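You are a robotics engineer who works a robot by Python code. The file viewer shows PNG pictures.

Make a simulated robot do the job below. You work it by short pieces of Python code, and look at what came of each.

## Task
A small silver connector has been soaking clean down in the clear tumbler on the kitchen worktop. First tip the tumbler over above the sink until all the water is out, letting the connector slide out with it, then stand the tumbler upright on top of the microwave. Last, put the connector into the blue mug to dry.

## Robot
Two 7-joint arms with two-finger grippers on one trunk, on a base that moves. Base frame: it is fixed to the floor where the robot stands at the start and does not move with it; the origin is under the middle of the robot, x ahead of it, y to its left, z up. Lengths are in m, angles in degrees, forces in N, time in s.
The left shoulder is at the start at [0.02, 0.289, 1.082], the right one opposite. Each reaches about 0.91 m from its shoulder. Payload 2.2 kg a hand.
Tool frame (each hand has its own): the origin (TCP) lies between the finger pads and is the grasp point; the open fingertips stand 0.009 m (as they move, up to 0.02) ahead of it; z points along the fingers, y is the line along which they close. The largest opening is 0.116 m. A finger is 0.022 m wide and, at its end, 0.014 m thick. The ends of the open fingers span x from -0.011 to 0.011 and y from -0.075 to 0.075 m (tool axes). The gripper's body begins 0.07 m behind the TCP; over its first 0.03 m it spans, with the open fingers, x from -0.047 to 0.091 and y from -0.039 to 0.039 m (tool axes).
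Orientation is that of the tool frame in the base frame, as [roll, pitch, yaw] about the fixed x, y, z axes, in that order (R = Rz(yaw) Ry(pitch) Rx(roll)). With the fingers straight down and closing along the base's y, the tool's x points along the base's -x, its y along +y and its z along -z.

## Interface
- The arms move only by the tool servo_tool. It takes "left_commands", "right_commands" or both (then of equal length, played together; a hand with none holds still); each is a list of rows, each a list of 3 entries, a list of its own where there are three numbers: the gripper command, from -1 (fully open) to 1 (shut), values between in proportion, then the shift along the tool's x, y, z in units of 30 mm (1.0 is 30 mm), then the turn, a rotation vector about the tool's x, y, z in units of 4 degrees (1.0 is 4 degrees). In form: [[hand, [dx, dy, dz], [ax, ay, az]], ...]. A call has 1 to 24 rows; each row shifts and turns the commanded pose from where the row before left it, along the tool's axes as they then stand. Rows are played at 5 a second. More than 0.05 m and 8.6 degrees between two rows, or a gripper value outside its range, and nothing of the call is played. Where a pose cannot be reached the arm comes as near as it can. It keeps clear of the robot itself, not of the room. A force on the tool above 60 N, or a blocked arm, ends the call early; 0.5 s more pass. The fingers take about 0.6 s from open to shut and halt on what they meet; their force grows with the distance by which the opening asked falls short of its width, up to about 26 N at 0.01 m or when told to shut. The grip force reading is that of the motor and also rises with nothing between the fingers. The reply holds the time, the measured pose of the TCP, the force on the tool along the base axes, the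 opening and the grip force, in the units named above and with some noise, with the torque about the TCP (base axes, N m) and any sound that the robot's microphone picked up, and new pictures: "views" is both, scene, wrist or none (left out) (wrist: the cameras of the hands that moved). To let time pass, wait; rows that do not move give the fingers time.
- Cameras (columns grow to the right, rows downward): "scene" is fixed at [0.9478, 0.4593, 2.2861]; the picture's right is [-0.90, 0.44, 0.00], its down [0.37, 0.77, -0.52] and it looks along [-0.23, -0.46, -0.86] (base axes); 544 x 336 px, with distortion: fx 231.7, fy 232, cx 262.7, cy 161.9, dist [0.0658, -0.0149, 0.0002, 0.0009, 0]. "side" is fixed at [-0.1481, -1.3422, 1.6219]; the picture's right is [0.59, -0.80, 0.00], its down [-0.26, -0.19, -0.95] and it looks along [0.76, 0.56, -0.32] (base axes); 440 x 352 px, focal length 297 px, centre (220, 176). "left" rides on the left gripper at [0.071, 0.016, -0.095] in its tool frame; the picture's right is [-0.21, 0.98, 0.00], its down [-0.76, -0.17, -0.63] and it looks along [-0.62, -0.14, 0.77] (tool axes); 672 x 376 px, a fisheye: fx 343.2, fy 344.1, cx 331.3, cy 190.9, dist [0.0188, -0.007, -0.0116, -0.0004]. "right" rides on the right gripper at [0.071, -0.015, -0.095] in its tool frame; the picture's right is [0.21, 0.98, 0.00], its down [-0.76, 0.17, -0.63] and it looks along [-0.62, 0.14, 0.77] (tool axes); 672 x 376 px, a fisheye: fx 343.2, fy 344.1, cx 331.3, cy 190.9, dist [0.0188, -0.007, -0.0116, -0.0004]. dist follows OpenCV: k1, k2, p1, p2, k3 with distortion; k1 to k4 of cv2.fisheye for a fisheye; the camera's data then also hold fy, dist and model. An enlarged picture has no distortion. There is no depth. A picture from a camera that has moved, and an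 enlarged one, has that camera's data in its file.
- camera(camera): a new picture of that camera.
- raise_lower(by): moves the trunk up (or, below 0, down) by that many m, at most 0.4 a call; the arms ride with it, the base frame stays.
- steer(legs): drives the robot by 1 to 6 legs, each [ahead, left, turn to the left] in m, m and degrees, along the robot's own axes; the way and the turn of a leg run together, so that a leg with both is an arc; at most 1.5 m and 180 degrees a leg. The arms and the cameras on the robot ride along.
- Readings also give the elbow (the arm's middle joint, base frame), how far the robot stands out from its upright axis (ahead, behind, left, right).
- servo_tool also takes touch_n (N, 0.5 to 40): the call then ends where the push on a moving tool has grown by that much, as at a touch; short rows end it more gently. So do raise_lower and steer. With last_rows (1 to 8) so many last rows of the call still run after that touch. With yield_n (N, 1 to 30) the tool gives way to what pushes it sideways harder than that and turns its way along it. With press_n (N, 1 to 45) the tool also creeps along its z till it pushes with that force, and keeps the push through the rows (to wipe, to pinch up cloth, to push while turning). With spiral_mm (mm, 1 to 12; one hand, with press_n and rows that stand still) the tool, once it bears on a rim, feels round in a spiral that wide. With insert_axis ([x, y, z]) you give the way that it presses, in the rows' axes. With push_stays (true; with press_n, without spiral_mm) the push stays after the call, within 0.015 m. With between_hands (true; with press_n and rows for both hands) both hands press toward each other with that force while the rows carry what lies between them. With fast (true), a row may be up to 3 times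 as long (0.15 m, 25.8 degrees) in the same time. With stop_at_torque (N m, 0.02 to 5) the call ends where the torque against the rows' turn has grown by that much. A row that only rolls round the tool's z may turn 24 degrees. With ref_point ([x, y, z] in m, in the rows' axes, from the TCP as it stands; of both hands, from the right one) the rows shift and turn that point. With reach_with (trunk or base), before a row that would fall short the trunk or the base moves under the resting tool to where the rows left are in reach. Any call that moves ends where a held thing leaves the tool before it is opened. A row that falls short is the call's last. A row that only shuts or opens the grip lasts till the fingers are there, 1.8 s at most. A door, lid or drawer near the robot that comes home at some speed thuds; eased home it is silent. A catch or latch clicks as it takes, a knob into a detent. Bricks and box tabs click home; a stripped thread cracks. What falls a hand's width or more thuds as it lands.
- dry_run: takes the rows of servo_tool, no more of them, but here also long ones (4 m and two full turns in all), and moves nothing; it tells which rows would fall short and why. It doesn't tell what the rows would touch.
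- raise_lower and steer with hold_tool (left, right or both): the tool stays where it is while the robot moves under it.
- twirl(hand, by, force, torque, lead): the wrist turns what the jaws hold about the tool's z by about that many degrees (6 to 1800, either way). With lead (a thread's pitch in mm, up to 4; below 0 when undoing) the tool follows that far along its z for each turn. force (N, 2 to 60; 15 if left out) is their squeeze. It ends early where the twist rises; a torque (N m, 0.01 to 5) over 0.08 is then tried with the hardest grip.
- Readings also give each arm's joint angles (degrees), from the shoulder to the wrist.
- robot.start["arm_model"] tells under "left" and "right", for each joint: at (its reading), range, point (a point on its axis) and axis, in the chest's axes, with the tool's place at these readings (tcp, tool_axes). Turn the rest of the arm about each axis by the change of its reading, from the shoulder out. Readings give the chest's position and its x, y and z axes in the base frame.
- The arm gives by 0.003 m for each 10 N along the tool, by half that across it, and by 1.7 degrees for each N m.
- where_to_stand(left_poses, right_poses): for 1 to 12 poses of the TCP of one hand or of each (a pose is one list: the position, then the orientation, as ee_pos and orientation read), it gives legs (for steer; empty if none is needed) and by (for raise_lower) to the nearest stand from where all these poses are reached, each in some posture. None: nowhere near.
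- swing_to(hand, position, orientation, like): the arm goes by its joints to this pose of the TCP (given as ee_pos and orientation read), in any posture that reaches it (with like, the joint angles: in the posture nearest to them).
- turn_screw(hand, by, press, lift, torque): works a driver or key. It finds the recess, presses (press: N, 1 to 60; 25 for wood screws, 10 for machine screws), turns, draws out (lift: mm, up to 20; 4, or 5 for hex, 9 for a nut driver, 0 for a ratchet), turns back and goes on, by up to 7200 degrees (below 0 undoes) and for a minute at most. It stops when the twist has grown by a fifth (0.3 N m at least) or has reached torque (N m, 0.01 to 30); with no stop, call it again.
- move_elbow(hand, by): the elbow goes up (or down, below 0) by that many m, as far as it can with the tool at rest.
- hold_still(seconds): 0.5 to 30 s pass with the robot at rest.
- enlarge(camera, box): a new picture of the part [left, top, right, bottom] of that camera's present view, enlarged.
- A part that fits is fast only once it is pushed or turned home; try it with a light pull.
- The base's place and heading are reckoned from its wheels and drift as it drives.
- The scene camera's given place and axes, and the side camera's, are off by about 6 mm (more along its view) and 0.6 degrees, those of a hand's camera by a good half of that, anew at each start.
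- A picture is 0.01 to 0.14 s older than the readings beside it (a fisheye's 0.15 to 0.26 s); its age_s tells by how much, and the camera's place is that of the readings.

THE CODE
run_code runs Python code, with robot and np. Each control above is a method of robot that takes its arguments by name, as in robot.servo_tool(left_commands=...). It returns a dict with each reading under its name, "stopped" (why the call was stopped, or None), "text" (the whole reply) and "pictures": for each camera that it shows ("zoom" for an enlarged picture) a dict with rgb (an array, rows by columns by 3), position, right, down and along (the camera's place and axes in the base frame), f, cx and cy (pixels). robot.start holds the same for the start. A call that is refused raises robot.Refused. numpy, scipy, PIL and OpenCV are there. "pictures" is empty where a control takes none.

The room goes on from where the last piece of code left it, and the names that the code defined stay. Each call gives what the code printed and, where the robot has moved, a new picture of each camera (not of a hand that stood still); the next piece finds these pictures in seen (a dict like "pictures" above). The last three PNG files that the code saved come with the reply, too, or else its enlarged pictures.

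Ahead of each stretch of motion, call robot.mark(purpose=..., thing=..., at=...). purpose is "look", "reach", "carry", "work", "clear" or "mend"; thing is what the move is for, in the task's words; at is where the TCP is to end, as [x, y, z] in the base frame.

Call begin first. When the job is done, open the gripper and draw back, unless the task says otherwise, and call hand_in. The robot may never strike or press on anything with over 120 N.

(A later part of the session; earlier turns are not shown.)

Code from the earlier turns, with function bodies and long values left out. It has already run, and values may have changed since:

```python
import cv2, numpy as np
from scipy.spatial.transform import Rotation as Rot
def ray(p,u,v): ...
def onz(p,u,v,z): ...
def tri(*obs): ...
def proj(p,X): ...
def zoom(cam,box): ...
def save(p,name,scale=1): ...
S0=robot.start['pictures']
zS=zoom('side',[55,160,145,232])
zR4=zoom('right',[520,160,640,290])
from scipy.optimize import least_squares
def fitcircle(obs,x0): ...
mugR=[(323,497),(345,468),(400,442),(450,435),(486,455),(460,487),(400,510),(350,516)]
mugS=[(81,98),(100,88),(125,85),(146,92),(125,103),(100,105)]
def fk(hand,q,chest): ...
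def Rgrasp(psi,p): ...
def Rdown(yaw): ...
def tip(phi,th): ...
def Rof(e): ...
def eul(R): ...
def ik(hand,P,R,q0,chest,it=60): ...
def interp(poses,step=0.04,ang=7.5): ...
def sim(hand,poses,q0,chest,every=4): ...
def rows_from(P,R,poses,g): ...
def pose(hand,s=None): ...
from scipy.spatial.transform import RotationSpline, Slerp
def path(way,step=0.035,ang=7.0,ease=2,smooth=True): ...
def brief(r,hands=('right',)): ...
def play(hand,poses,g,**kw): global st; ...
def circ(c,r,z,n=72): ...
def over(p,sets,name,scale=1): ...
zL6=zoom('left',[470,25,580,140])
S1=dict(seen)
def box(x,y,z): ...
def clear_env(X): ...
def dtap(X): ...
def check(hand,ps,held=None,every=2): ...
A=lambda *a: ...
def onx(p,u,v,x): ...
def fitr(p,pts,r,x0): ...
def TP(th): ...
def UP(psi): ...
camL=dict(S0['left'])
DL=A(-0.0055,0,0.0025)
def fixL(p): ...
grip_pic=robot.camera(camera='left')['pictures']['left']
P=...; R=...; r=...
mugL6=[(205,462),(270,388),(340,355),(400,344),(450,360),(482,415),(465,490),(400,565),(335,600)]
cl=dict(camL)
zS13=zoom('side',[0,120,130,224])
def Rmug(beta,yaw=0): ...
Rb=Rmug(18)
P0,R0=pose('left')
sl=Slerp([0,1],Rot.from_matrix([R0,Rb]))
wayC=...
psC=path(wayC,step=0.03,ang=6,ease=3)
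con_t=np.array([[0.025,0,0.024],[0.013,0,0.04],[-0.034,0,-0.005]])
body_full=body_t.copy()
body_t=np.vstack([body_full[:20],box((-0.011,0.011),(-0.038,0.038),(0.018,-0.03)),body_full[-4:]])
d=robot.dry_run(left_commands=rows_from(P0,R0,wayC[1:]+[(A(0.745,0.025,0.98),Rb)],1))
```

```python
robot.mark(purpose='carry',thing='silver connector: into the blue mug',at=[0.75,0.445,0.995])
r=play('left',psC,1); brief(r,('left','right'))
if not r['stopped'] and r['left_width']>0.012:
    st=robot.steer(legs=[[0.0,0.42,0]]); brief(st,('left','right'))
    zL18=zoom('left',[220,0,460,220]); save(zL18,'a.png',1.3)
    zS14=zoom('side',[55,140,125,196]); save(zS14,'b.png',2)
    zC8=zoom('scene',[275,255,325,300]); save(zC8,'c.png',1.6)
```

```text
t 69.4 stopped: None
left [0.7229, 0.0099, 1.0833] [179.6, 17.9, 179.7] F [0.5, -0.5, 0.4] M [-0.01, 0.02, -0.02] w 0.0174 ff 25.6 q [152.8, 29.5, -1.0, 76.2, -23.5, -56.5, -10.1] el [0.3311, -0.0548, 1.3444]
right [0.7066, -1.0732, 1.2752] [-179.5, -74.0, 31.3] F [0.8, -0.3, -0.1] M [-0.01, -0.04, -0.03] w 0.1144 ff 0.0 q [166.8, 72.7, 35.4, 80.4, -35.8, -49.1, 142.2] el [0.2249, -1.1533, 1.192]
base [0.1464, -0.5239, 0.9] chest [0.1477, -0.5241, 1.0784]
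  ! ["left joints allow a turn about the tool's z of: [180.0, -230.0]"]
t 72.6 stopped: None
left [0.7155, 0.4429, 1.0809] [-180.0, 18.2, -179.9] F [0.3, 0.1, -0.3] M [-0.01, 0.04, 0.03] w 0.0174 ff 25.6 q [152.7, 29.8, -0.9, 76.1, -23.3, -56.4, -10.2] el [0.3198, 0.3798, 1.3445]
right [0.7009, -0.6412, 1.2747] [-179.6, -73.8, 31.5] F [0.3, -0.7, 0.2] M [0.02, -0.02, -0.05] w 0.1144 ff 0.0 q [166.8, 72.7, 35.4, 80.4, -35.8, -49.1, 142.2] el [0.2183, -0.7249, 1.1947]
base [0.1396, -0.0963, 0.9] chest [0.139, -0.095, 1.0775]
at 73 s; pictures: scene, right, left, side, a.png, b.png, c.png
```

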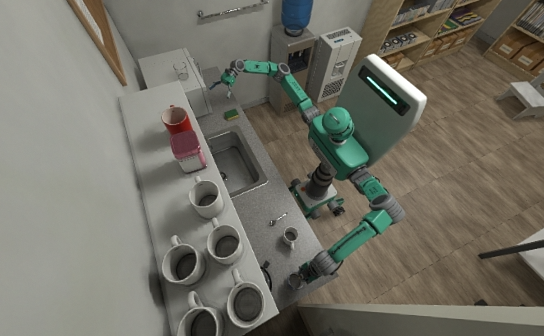

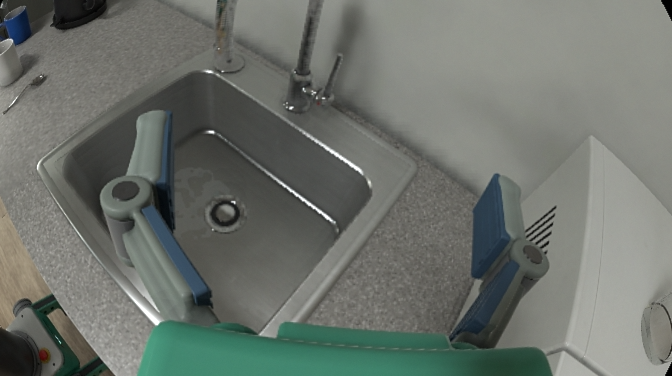

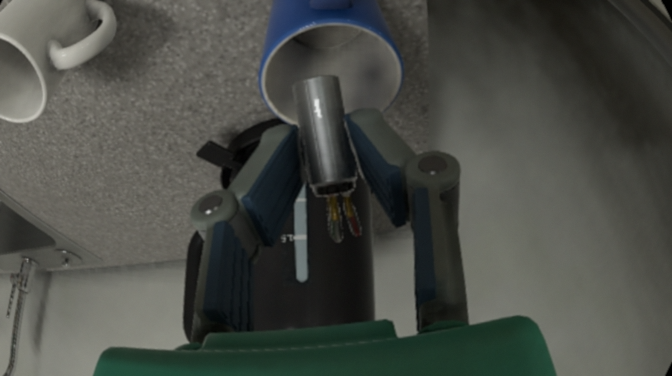

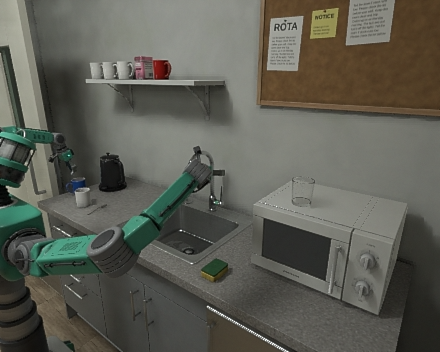

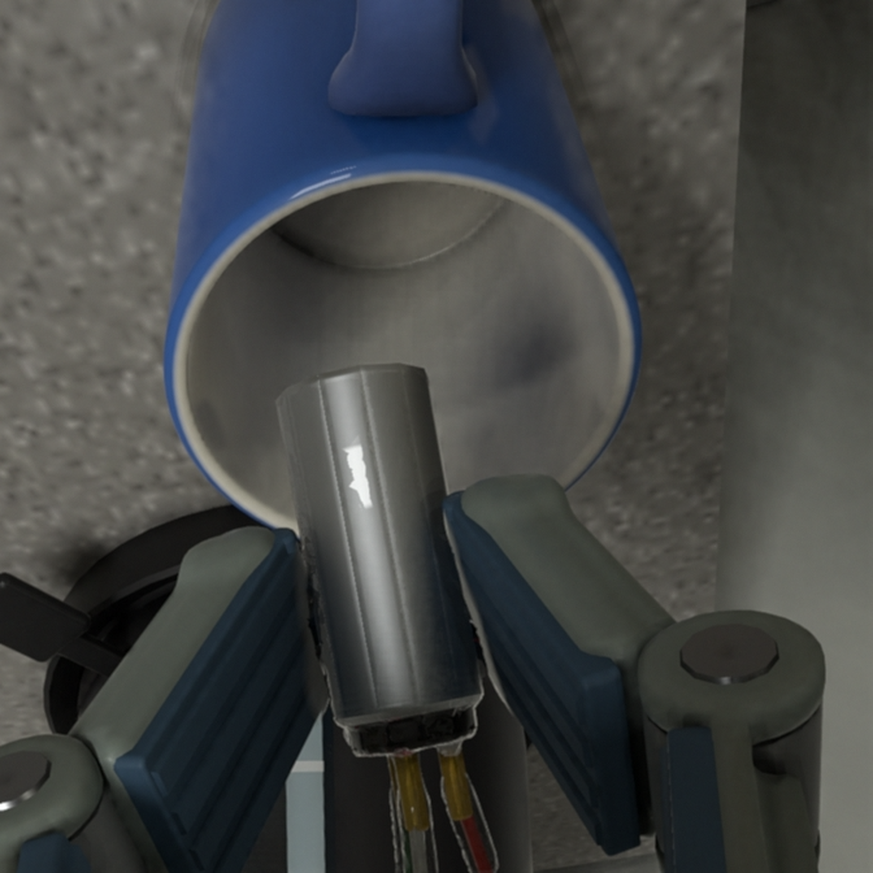

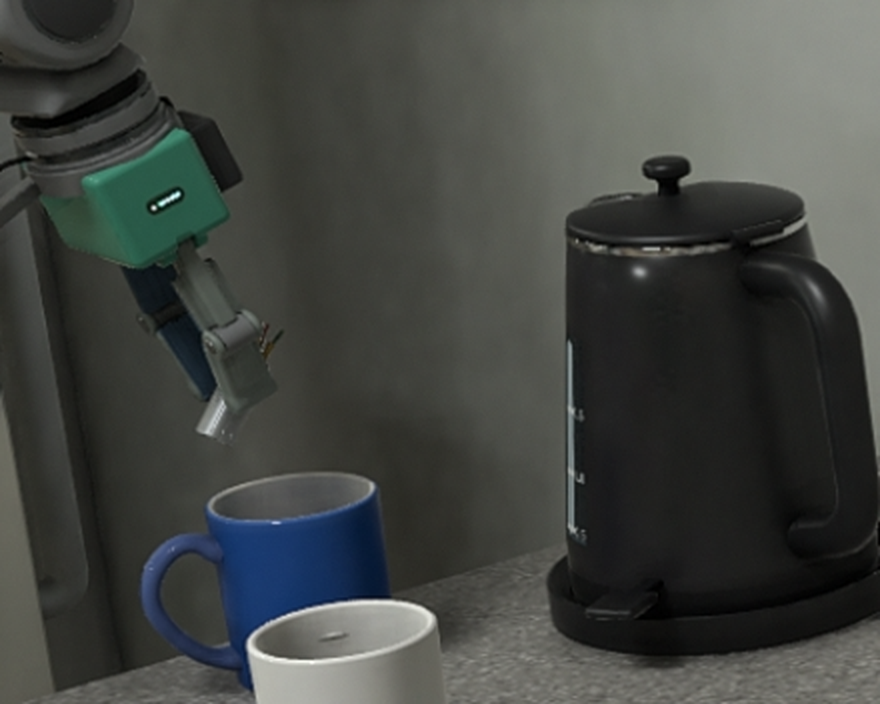

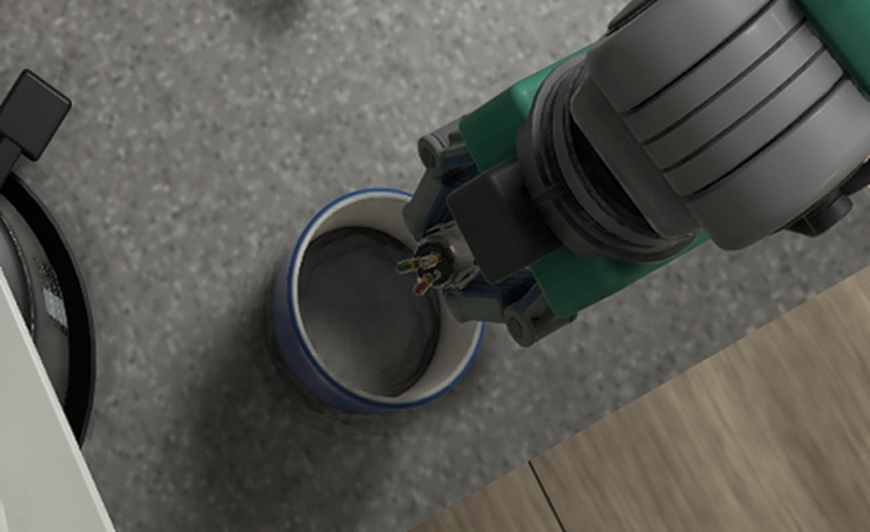

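```python
k=1.3
zL19=fixL(zoom('left',[220,0,460,220]))
st=robot.hold_still(seconds=0.5); P,R=pose('left'); brief(st,('left',))
zL20=fixL(zoom('left',[220,0,460,220])); save(zL20,'a.png',1.3)
print(zL18['position'],zL19['position'],zL20['position'])
```

```text
t 73.1 stopped: None
left [0.7149, 0.4402, 1.0826] [-180.0, 18.2, -179.9] F [0.5, 0.3, -0.4] M [-0.01, -0.01, 0.04] w 0.0174 ff 25.7 q [152.7, 29.7, -0.9, 76.2, -23.3, -56.4, -10.2] el [0.3219, 0.3756, 1.3444]
base [0.1396, -0.0968, 0.9] chest [0.1401, -0.0961, 1.0775]
[0.6185 0.4566 1.1491] [0.6245 0.4566 1.1484] [0.6237 0.455  1.1497]
at 73 s; pictures: scene, side, a.png
```

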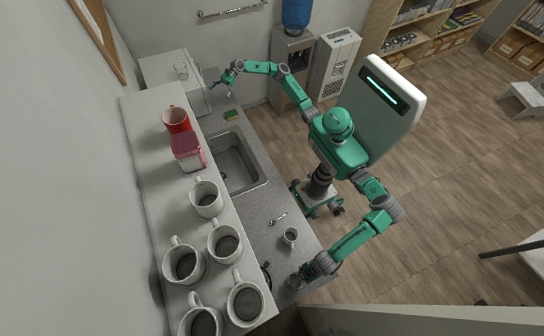

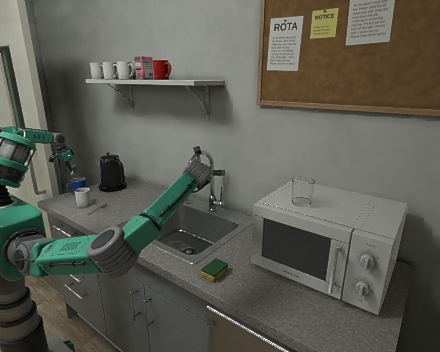

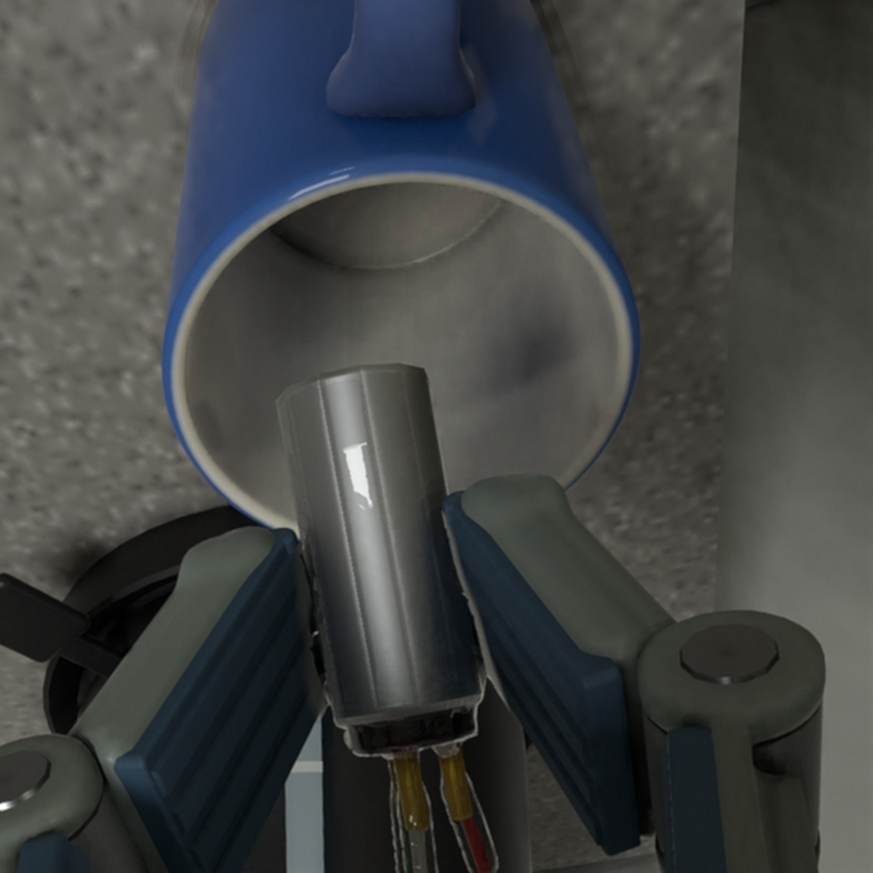

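```python
crest=[(178,370),(190,300),(235,240),(310,197),(400,177),(490,186),(570,228),(615,290),(627,345),(612,415),(575,470),(205,455),(250,505)]
crest=[(u/k,v/k) for u,v in crest]
inner=[(u/k,v/k) for u,v in [(186,370),(198,303),(240,247),(313,204),(400,183),(488,193),(565,235),(607,293),(617,345),(603,412),(212,450)]]
outer=[(u/k,v/k) for u,v in [(162,370),(175,425),(225,497),(639,335),(625,410),(570,487)]]
for z in (0.995,1.0,1.005,1.01):
    out=[]
    for pts in (crest,inner,outer):
        s=least_squares(lambda q:[np.hypot(*(onz(zL20,u,v,z)[:2]-q[:2]))-q[2] for u,v in pts],[0.75,0.44,0.04]); out.append(np.round(s.x,4))
    print(z,out)
# side camera: rim against the gripper
rimS=[(u/2,v/2) for u,v in [(208,503),(240,484),(300,473),(355,475),(376,488),(345,508),(280,522),(225,519)]]
print('side rim',fitr(zS14,rimS,0.039,[0.75,0.44,1.0]))
print('side proj conn far end',proj(zS14,P+R@A(0.019,0,0.032))*2,'knuckle',proj(zS14,P+R@A(0.014,-0.03,-0.024))*2)
def fing(w):
    dth=(w-0.0174)/2/0.09; pts=[]
    for z,y,xw in [(0.019,0.0228,0.011),(0.012,0.0235,0.011),(0,0.026,0.011),(-0.01,0.0292,0.011),(-0.016,0.0335,0.014),(-0.024,0.0385,0.014)]:
        for sx in(-1,1):
            for sy in(-1,1): pts.append([sx*xw,sy*(y+dth*(z+0.07)),z])
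    return np.array(pts)
a=np.linspace(0,2*np.pi,12,endpoint=False); dd=A(0.82,0,0.574); e1=A(0,1,0); e2=np.cross(dd,e1)
ring=lambda c,r: np.array([c+r*(np.cos(t)*e1+np.sin(t)*e2) for t in a])
tp=A(-0.012,0,0.010)
conn=np.vstack([ring(tp+0.04*dd,0.0095),ring(tp,0.0095),ring(tp-0.025*dd,0.006)])
for dz in (0.005,0.0,-0.005,-0.01):
    for dx in (-0.008,-0.004,0):
        T=A(dx,0,dz); o=[]
        for X in (fing(0.0174),fing(0.026),conn):
            W=T+X@Rb.T; ins=W[W[:,2]<0.003]; o.append(round(np.hypot(ins[:,0],ins[:,1]).max(),4))
        print(dz,dx,o,'lowest',round((T+conn@Rb.T)[:,2].min(),3))
```

```text
0.995 [array([0.7495, 0.4395, 0.0393]), array([0.7489, 0.4396, 0.0376]), array([0.7493, 0.4394, 0.0416])]
1.0 [array([0.7455, 0.44  , 0.0381]), array([0.7448, 0.4401, 0.0364]), array([0.7452, 0.4399, 0.0403])]
1.005 [array([0.7414, 0.4405, 0.0368]), array([0.7408, 0.4406, 0.0352]), array([0.7411, 0.4404, 0.0389])]
1.01 [array([0.7373, 0.441 , 0.0355]), array([0.7368, 0.4411, 0.034 ]), array([0.7371, 0.4409, 0.0376])]
side rim (array([0.7509, 0.4422, 0.9973]), np.float64(0.0011012714514359034))
side proj conn far end [[192.8563 427.6863]] knuckle [[181.2419 337.8012]]
0.005 -0.008 [np.float64(0.0319), np.float64(0.0347), np.float64(0.0252)] lowest -0.038
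0.005 -0.004 [np.float64(0.0298), np.float64(0.0327), np.float64(0.0212)] lowest -0.038
0.005 0 [np.float64(0.028), np.float64(0.0316), np.float64(0.0221)] lowest -0.038
0.0 -0.008 [np.float64(0.0319), np.float64(0.0347), np.float64(0.0252)] lowest -0.043
0.0 -0.004 [np.float64(0.0298), np.float64(0.0327), np.float64(0.0212)] lowest -0.043
0.0 0 [np.float64(0.028), np.float64(0.0316), np.float64(0.0221)] lowest -0.043
-0.005 -0.008 [np.float64(0.0363), np.float64(0.0386), np.float64(0.0252)] lowest -0.048
-0.005 -0.004 [np.float64(0.0341), np.float64(0.0366), np.float64(0.0212)] lowest -0.048
-0.005 0 [np.float64(0.0322), np.float64(0.0348), np.float64(0.0221)] lowest -0.048
-0.01 -0.008 [np.float64(0.0426), np.float64(0.0446), np.float64(0.0264)] lowest -0.053
-0.01 -0.004 [np.float64(0.0402), np.float64(0.0424), np.float64(0.0304)] lowest -0.053
-0.01 0 [np.float64(0.0382), np.float64(0.0404), np.float64(0.0344)] lowest -0.053
at 73 s; pictures: none, as the robot has not moved
```

```python
zS15=zoom('side',[55,150,100,195]); zC9=zoom('scene',[280,260,320,296])
kn=np.array([[sx*0.014,sy*0.03,-0.024] for sx in(-1,1) for sy in(-1,1)])
sets=[circ((0.7455,0.44),0.038,1.0),P+conn@R.T,P+kn@R.T,P+fing(0.0174)[:4]@R.T]
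over(zS15,sets,'a.png',2.2); over(zC9,sets,'b.png',2)
```

```text
at 73 s; pictures: a.png, b.png
```

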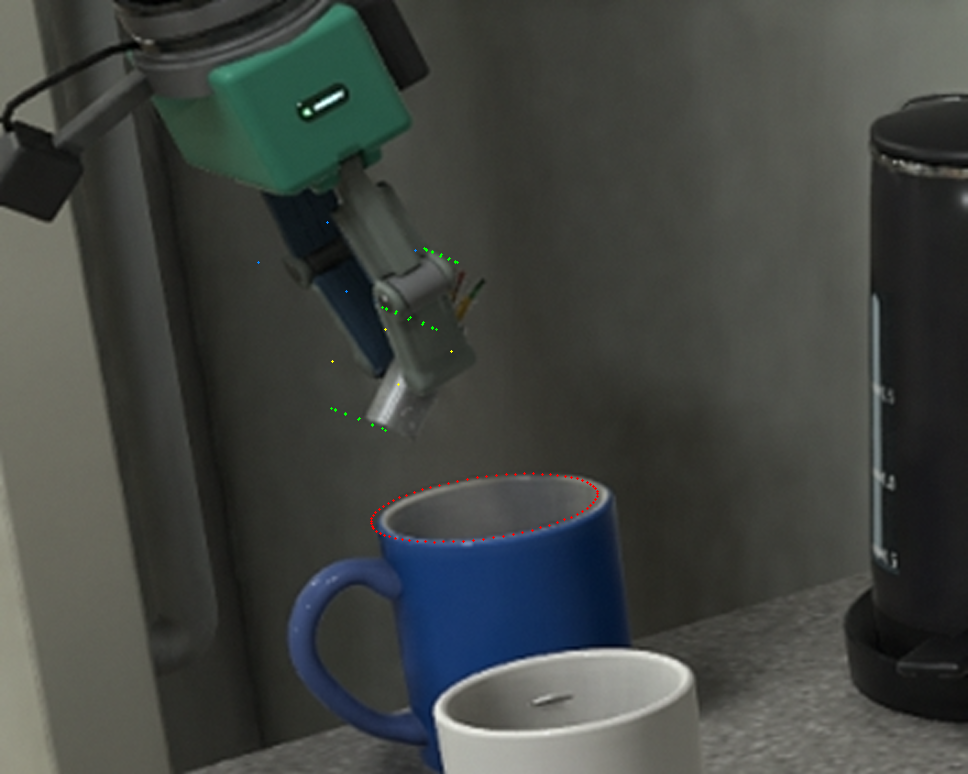

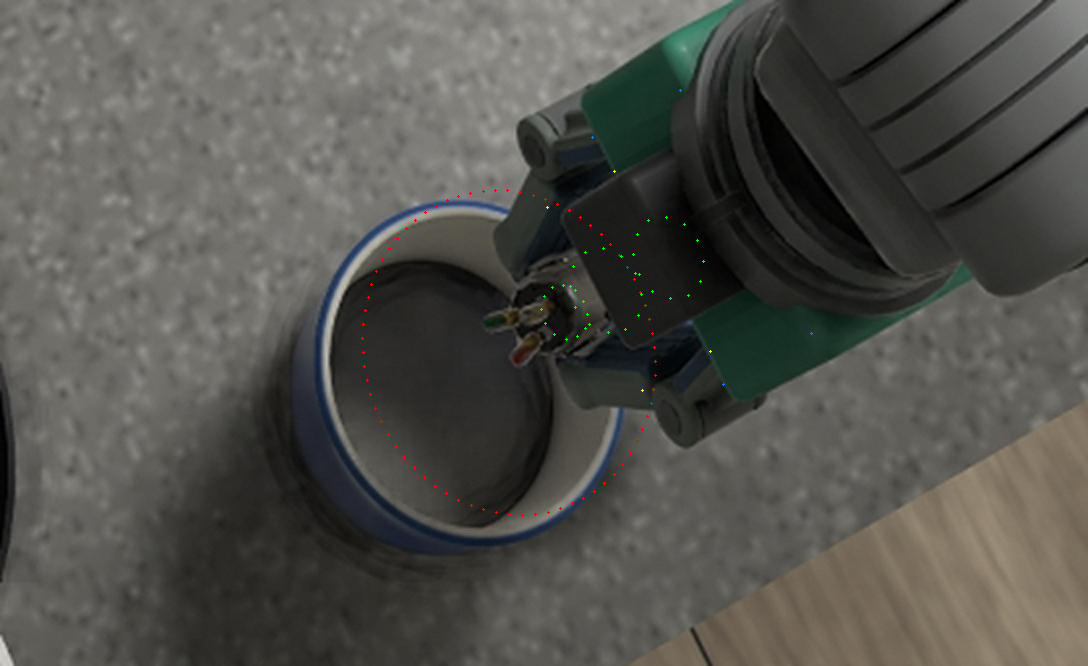

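```python
robot.mark(purpose='carry',thing='silver connector: into the blue mug',at=[0.742,0.441,1.003])
ps=path([pose('left'),(A(0.738,0.441,1.06),Rb),(A(0.742,0.441,1.034),Rb)],step=0.014,ease=2)
r=play('left',ps,1); brief(r,('left',)); P,R=pose('left')
zL21=fixL(zoom('left',[170,0,500,290]))
zS16=zoom('side',[55,155,100,200]); zC10=zoom('scene',[280,260,320,296])
sets=[circ((0.743,0.4405),0.038,1.003),P+conn@R.T,P+kn@R.T,P+fing(0.0174)[:4]@R.T]
over(zL21,sets[:1],'a.png',1.3); over(zS16,sets,'b.png',2.2); over(zC10,sets,'c.png',2)
```

```text
t 75.2 stopped: None
left [0.7433, 0.4423, 1.0344] [-180.0, 18.2, -180.0] F [0.3, -0.8, -0.6] M [0.0, 0.01, 0.0] w 0.0174 ff 25.7 q [145.2, 29.9, 0.7, 73.3, -22.6, -52.3, -10.8] el [0.3545, 0.3787, 1.3219]
base [0.1396, -0.0968, 0.9] chest [0.1403, -0.0963, 1.0775]
  ! ["left joints allow a turn about the tool's z of: [180.0, -230.0]"]
at 75 s; pictures: scene, left, side, a.png, b.png, c.png
```

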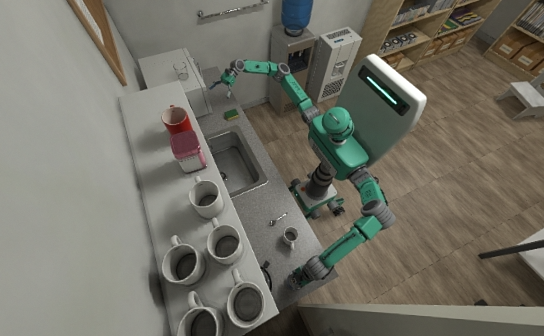

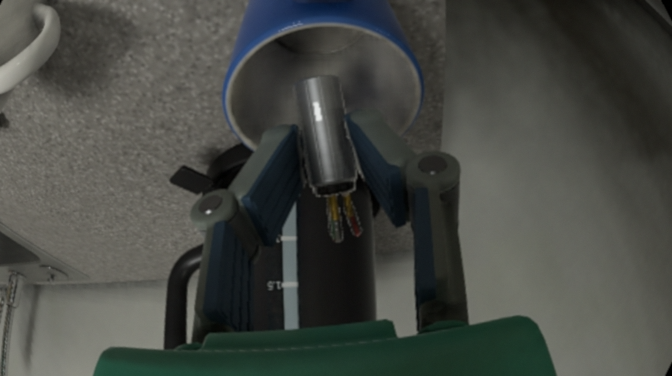

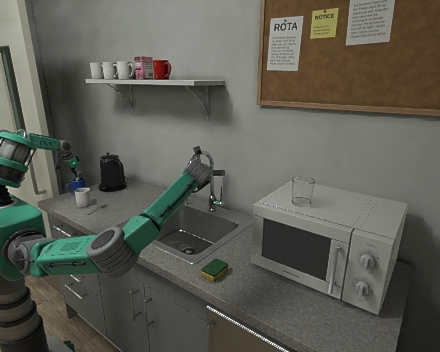

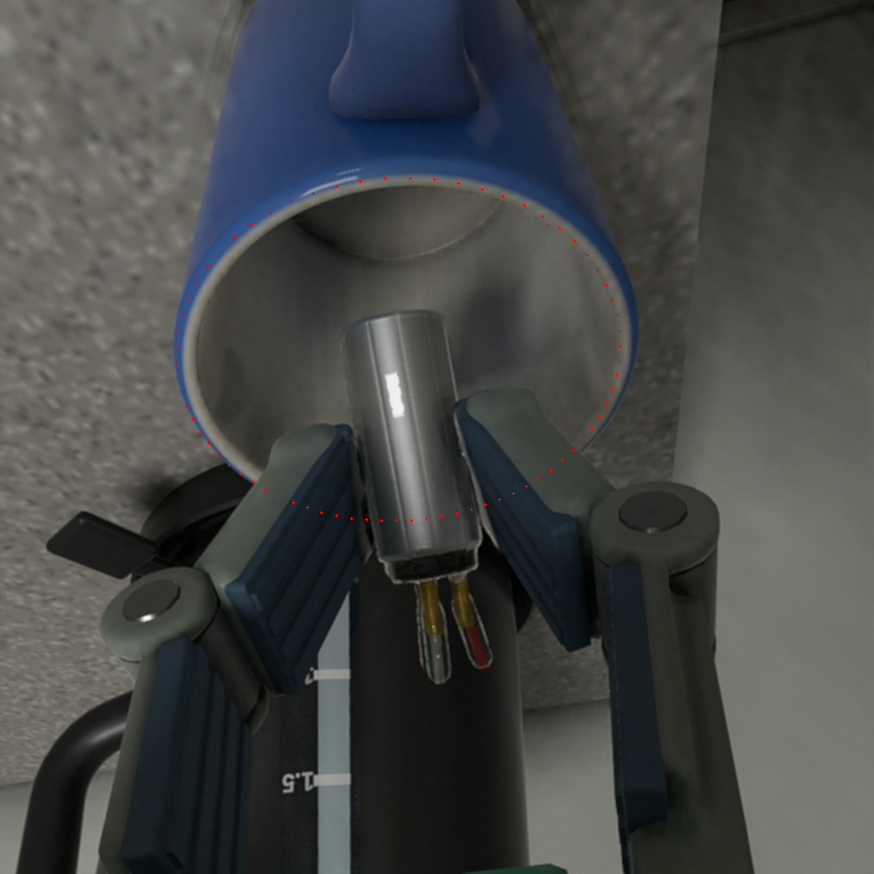

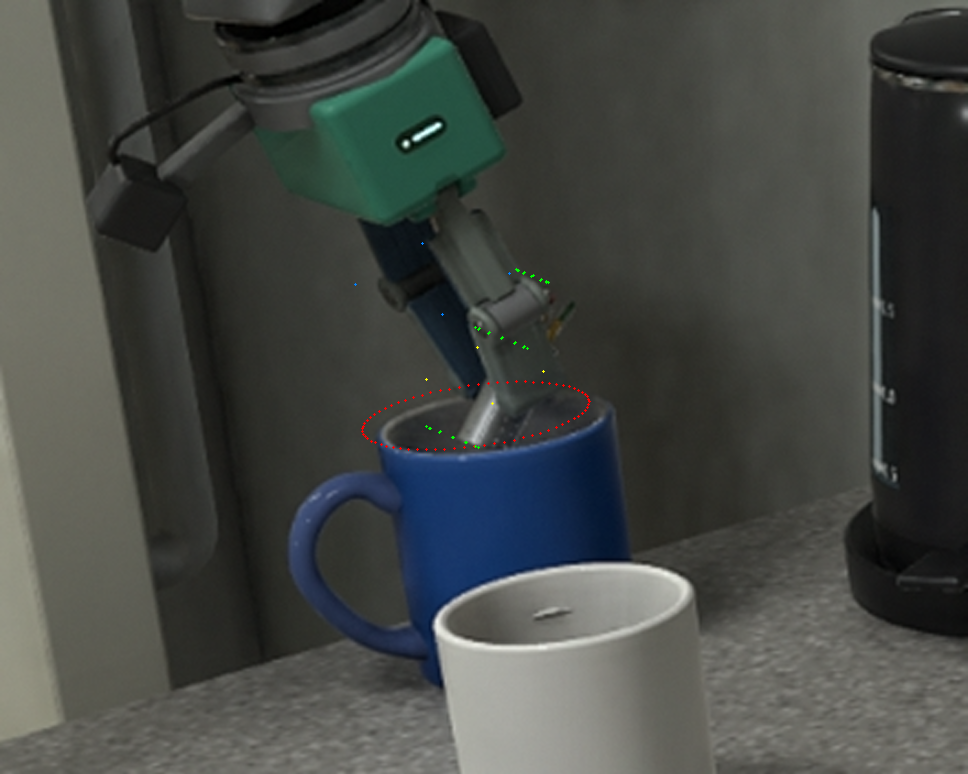

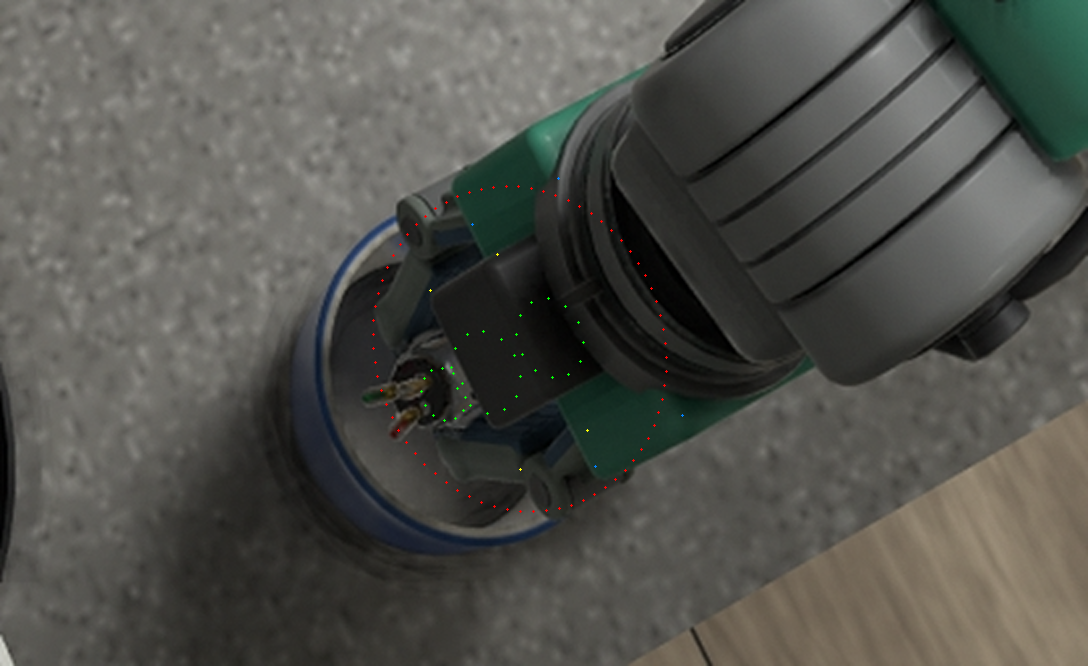

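```python
P,R=pose('left'); Pd=A(0.7413,0.4422,1.004)
robot.mark(purpose='carry',thing='silver connector: into the blue mug',at=Pd.tolist())
ps=[(P+(Pd-P)*i/6,R) for i in range(1,7)]
r=play('left',ps,1,touch_n=3.0); brief(r,('left',))
zS17=zoom('side',[55,155,100,200]); save(zS17,'a.png',2); zC11=zoom('scene',[280,260,320,296]); save(zC11,'b.png',1.6)
```

```text
t 76.9 stopped: None
left [0.7413, 0.4413, 1.0022] [-180.0, 18.2, -179.9] F [0.6, -0.1, -0.6] M [0.01, -0.02, 0.01] w 0.0174 ff 25.8 q [143.9, 30.5, 0.1, 76.1, -23.0, -48.0, -10.5] el [0.3556, 0.3819, 1.3126]
base [0.1396, -0.0968, 0.9] chest [0.1403, -0.0962, 1.0775]
  ! ["left joints allow a turn about the tool's z of: [180.0, -230.0]"]
at 77 s; pictures: scene, left, side, a.png, b.png
```

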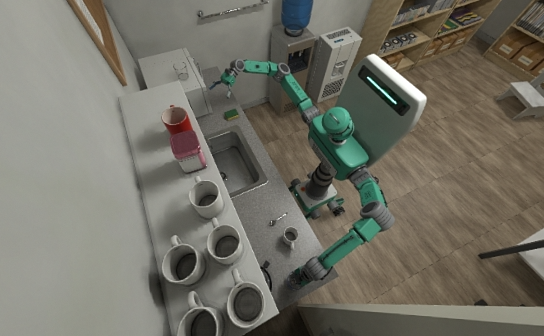

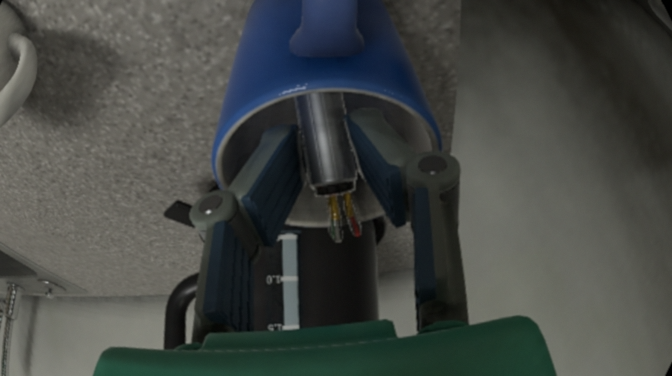

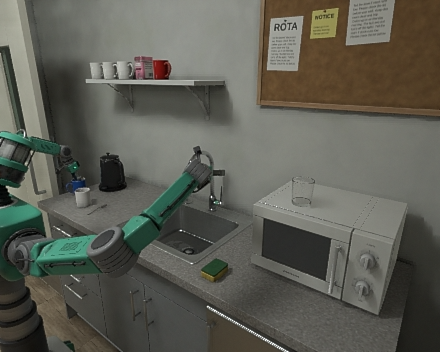

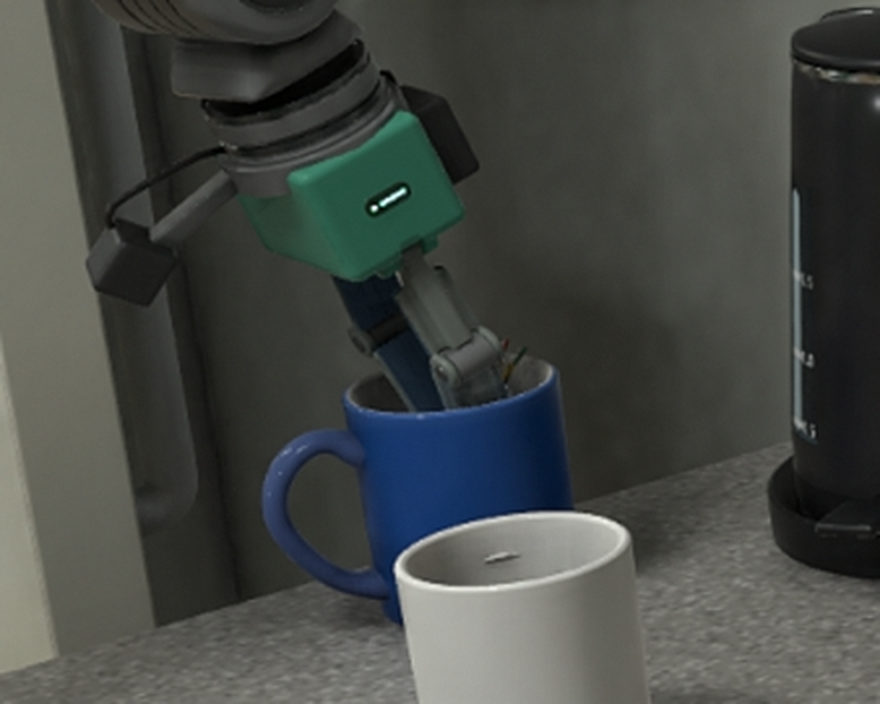

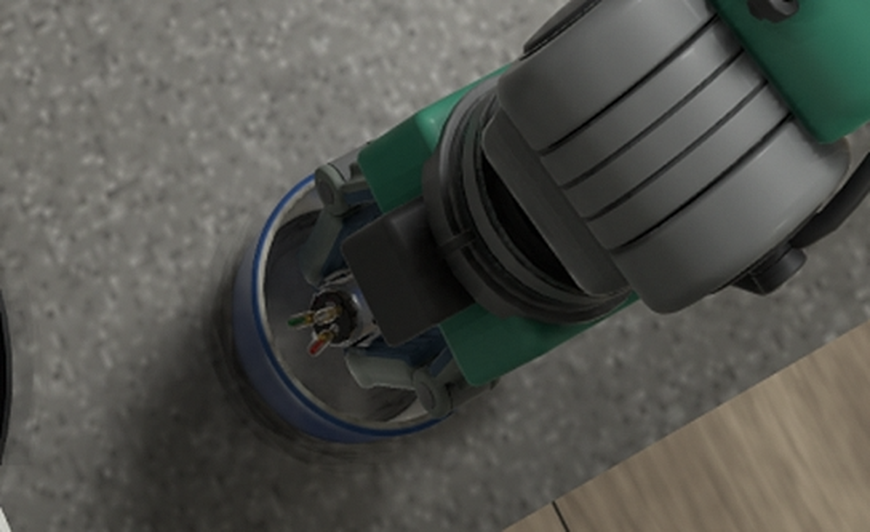

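```python
P,R=pose('left'); Pend=A(0.665,0.435,1.17)
robot.mark(purpose='clear',thing='silver connector',at=Pend.tolist())
r=play('left',[(P,R)]*3,[0.53]*3); brief(r,('left',))
rel=robot.camera(camera='left')['pictures']['left']; save(rel,'c.png',1.3)
if r['left_width']>0.022 and not r['stopped']:
    ps=path([(P,R),(P+A(-0.004,0,0.05),R),(Pend,R)],step=0.028,ease=3)
    g=[0.53 if p[0][2]<1.06 else -1 for p in ps]
    r=play('left',ps,g); brief(r,('left','right'))
    zC12=zoom('scene',[280,262,316,296]); save(zC12,'a.png',1.8)
    zS18=zoom('side',[50,140,150,220]); save(zS18,'b.png',2)
```

```text
t 77.9 stopped: None
left [0.7409, 0.441, 1.0023] [179.9, 18.1, -179.9] F [0.2, 0.0, -0.2] M [0.02, -0.01, -0.01] w 0.0261 ff 0.1 q [143.9, 30.4, 0.0, 76.2, -23.0, -48.0, -10.5] el [0.3621, 0.382, 1.313]
base [0.1396, -0.0968, 0.9] chest [0.1403, -0.0963, 1.0775]
  ! ["left joints allow a turn about the tool's z of: [180.0, -230.0]"]
t 80.5 stopped: None
left [0.6653, 0.4368, 1.1712] [-180.0, 18.1, -179.9] F [-0.3, -0.1, -0.1] M [-0.01, 0.0, 0.02] w 0.1143 ff 0.1 q [164.4, 28.4, -2.9, 77.7, -23.2, -66.0, -10.1] el [0.2666, 0.3719, 1.381]
right [0.6997, -0.6423, 1.2741] [-179.5, -73.8, 31.4] F [0.3, 0.2, -0.7] M [-0.03, -0.02, -0.01] w 0.1144 ff 0.1 q [166.7, 72.6, 35.3, 80.4, -35.7, -49.0, 142.2] el [0.2184, -0.727, 1.1971]
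base [0.1395, -0.0968, 0.9] chest [0.1398, -0.0964, 1.0777]
  ! ["left joints allow a turn about the tool's z of: [180.0, -230.0]"]
at 81 s; pictures: scene, left, side, c.png, a.png, b.png
```

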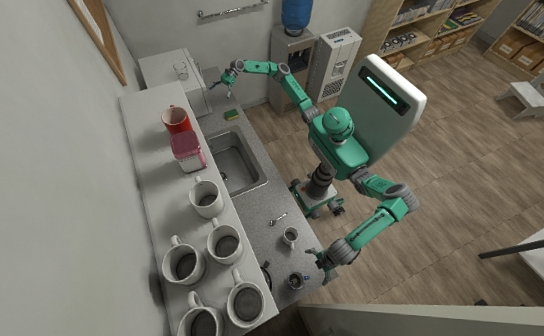

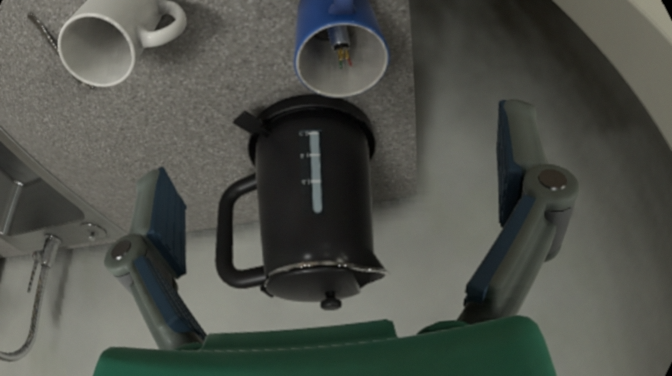

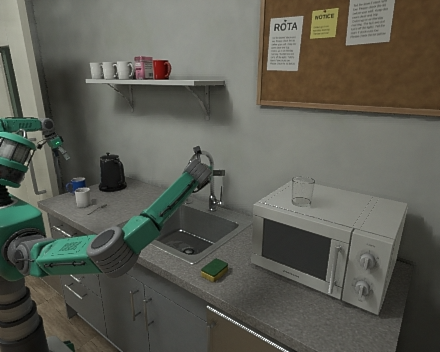

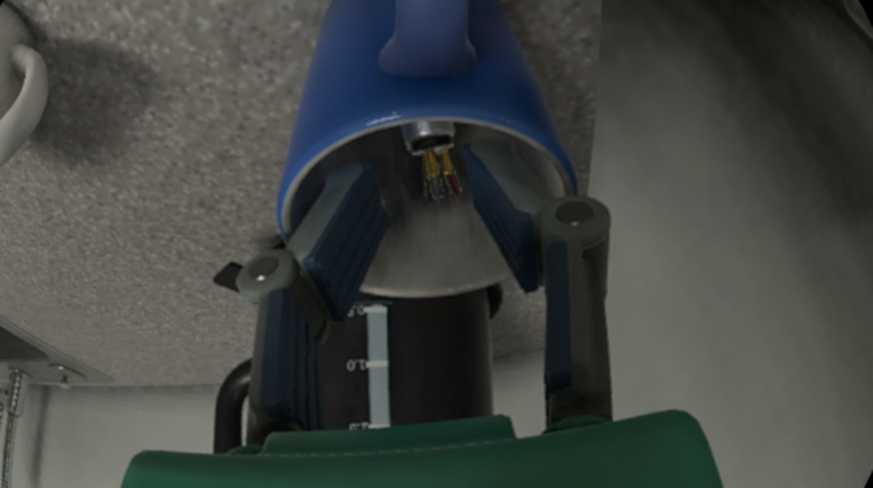

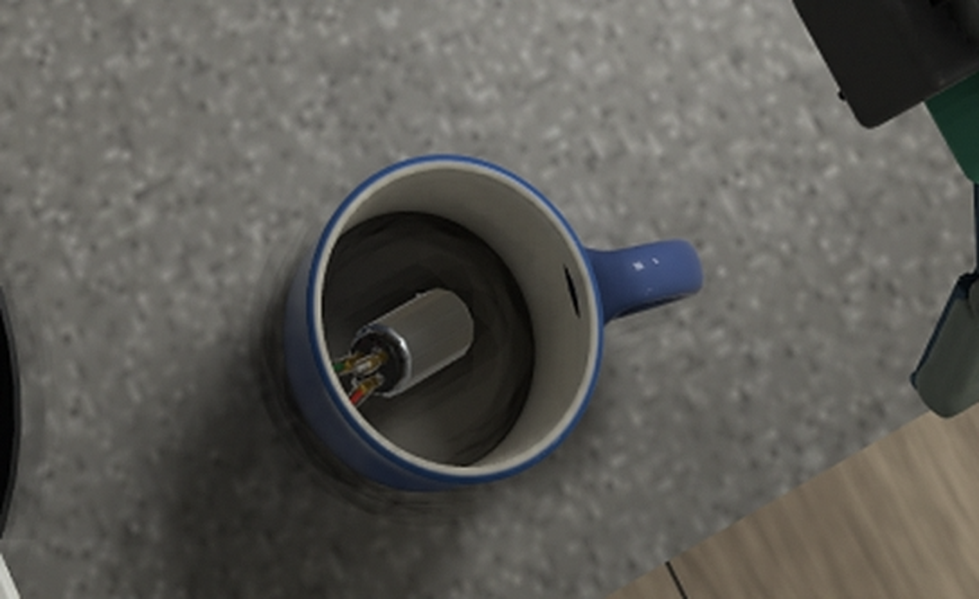

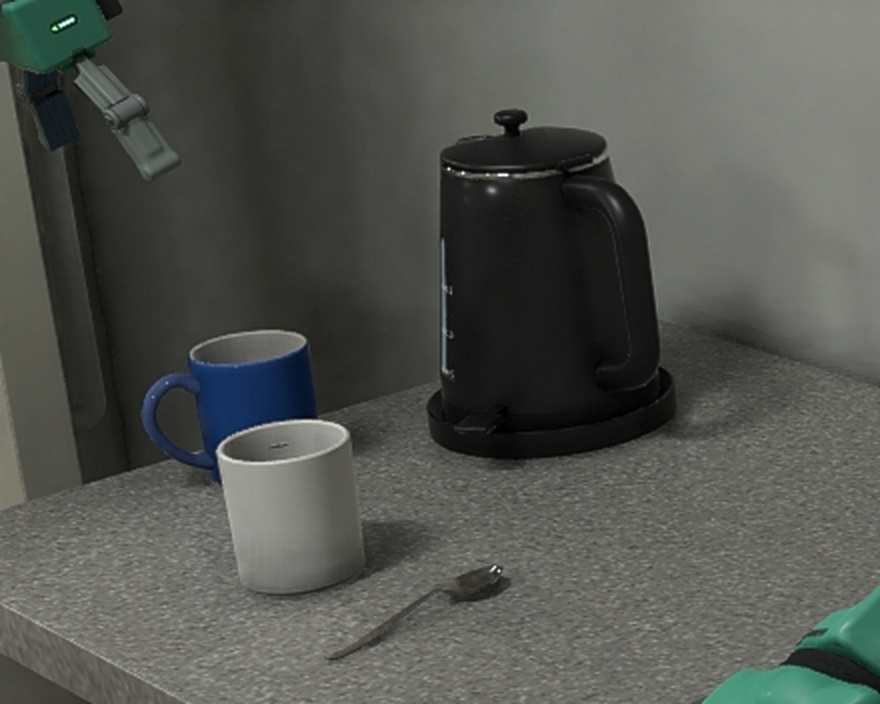

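```python
save(zoom('side',[275,165,335,213]),'a.png',2)
save(zoom('scene',[215,100,335,300]),'b.png',2)
save(zoom('right',[0,20,200,220]),'c.png',1.2)
```

```text
at 81 s; pictures: a.png, b.png, c.png
```

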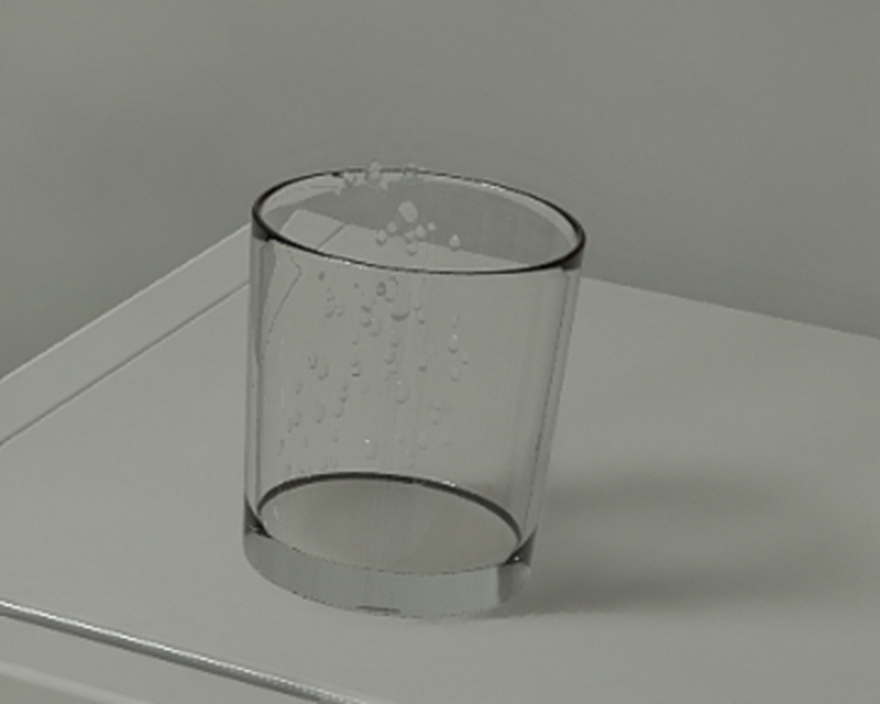

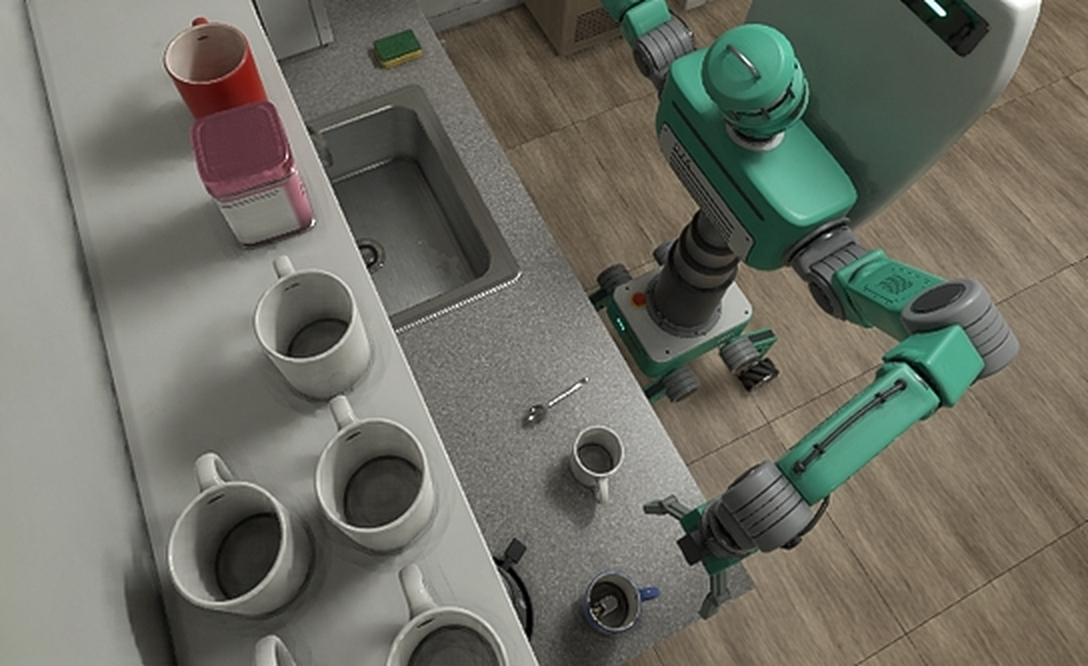

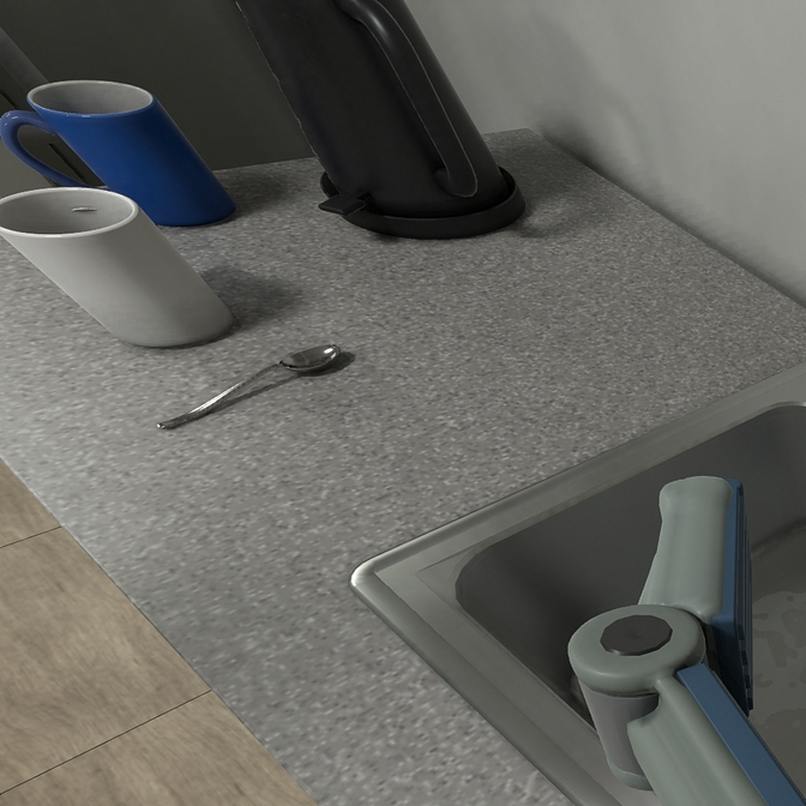

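Request:
hand_in()

```text
Handed in.
```

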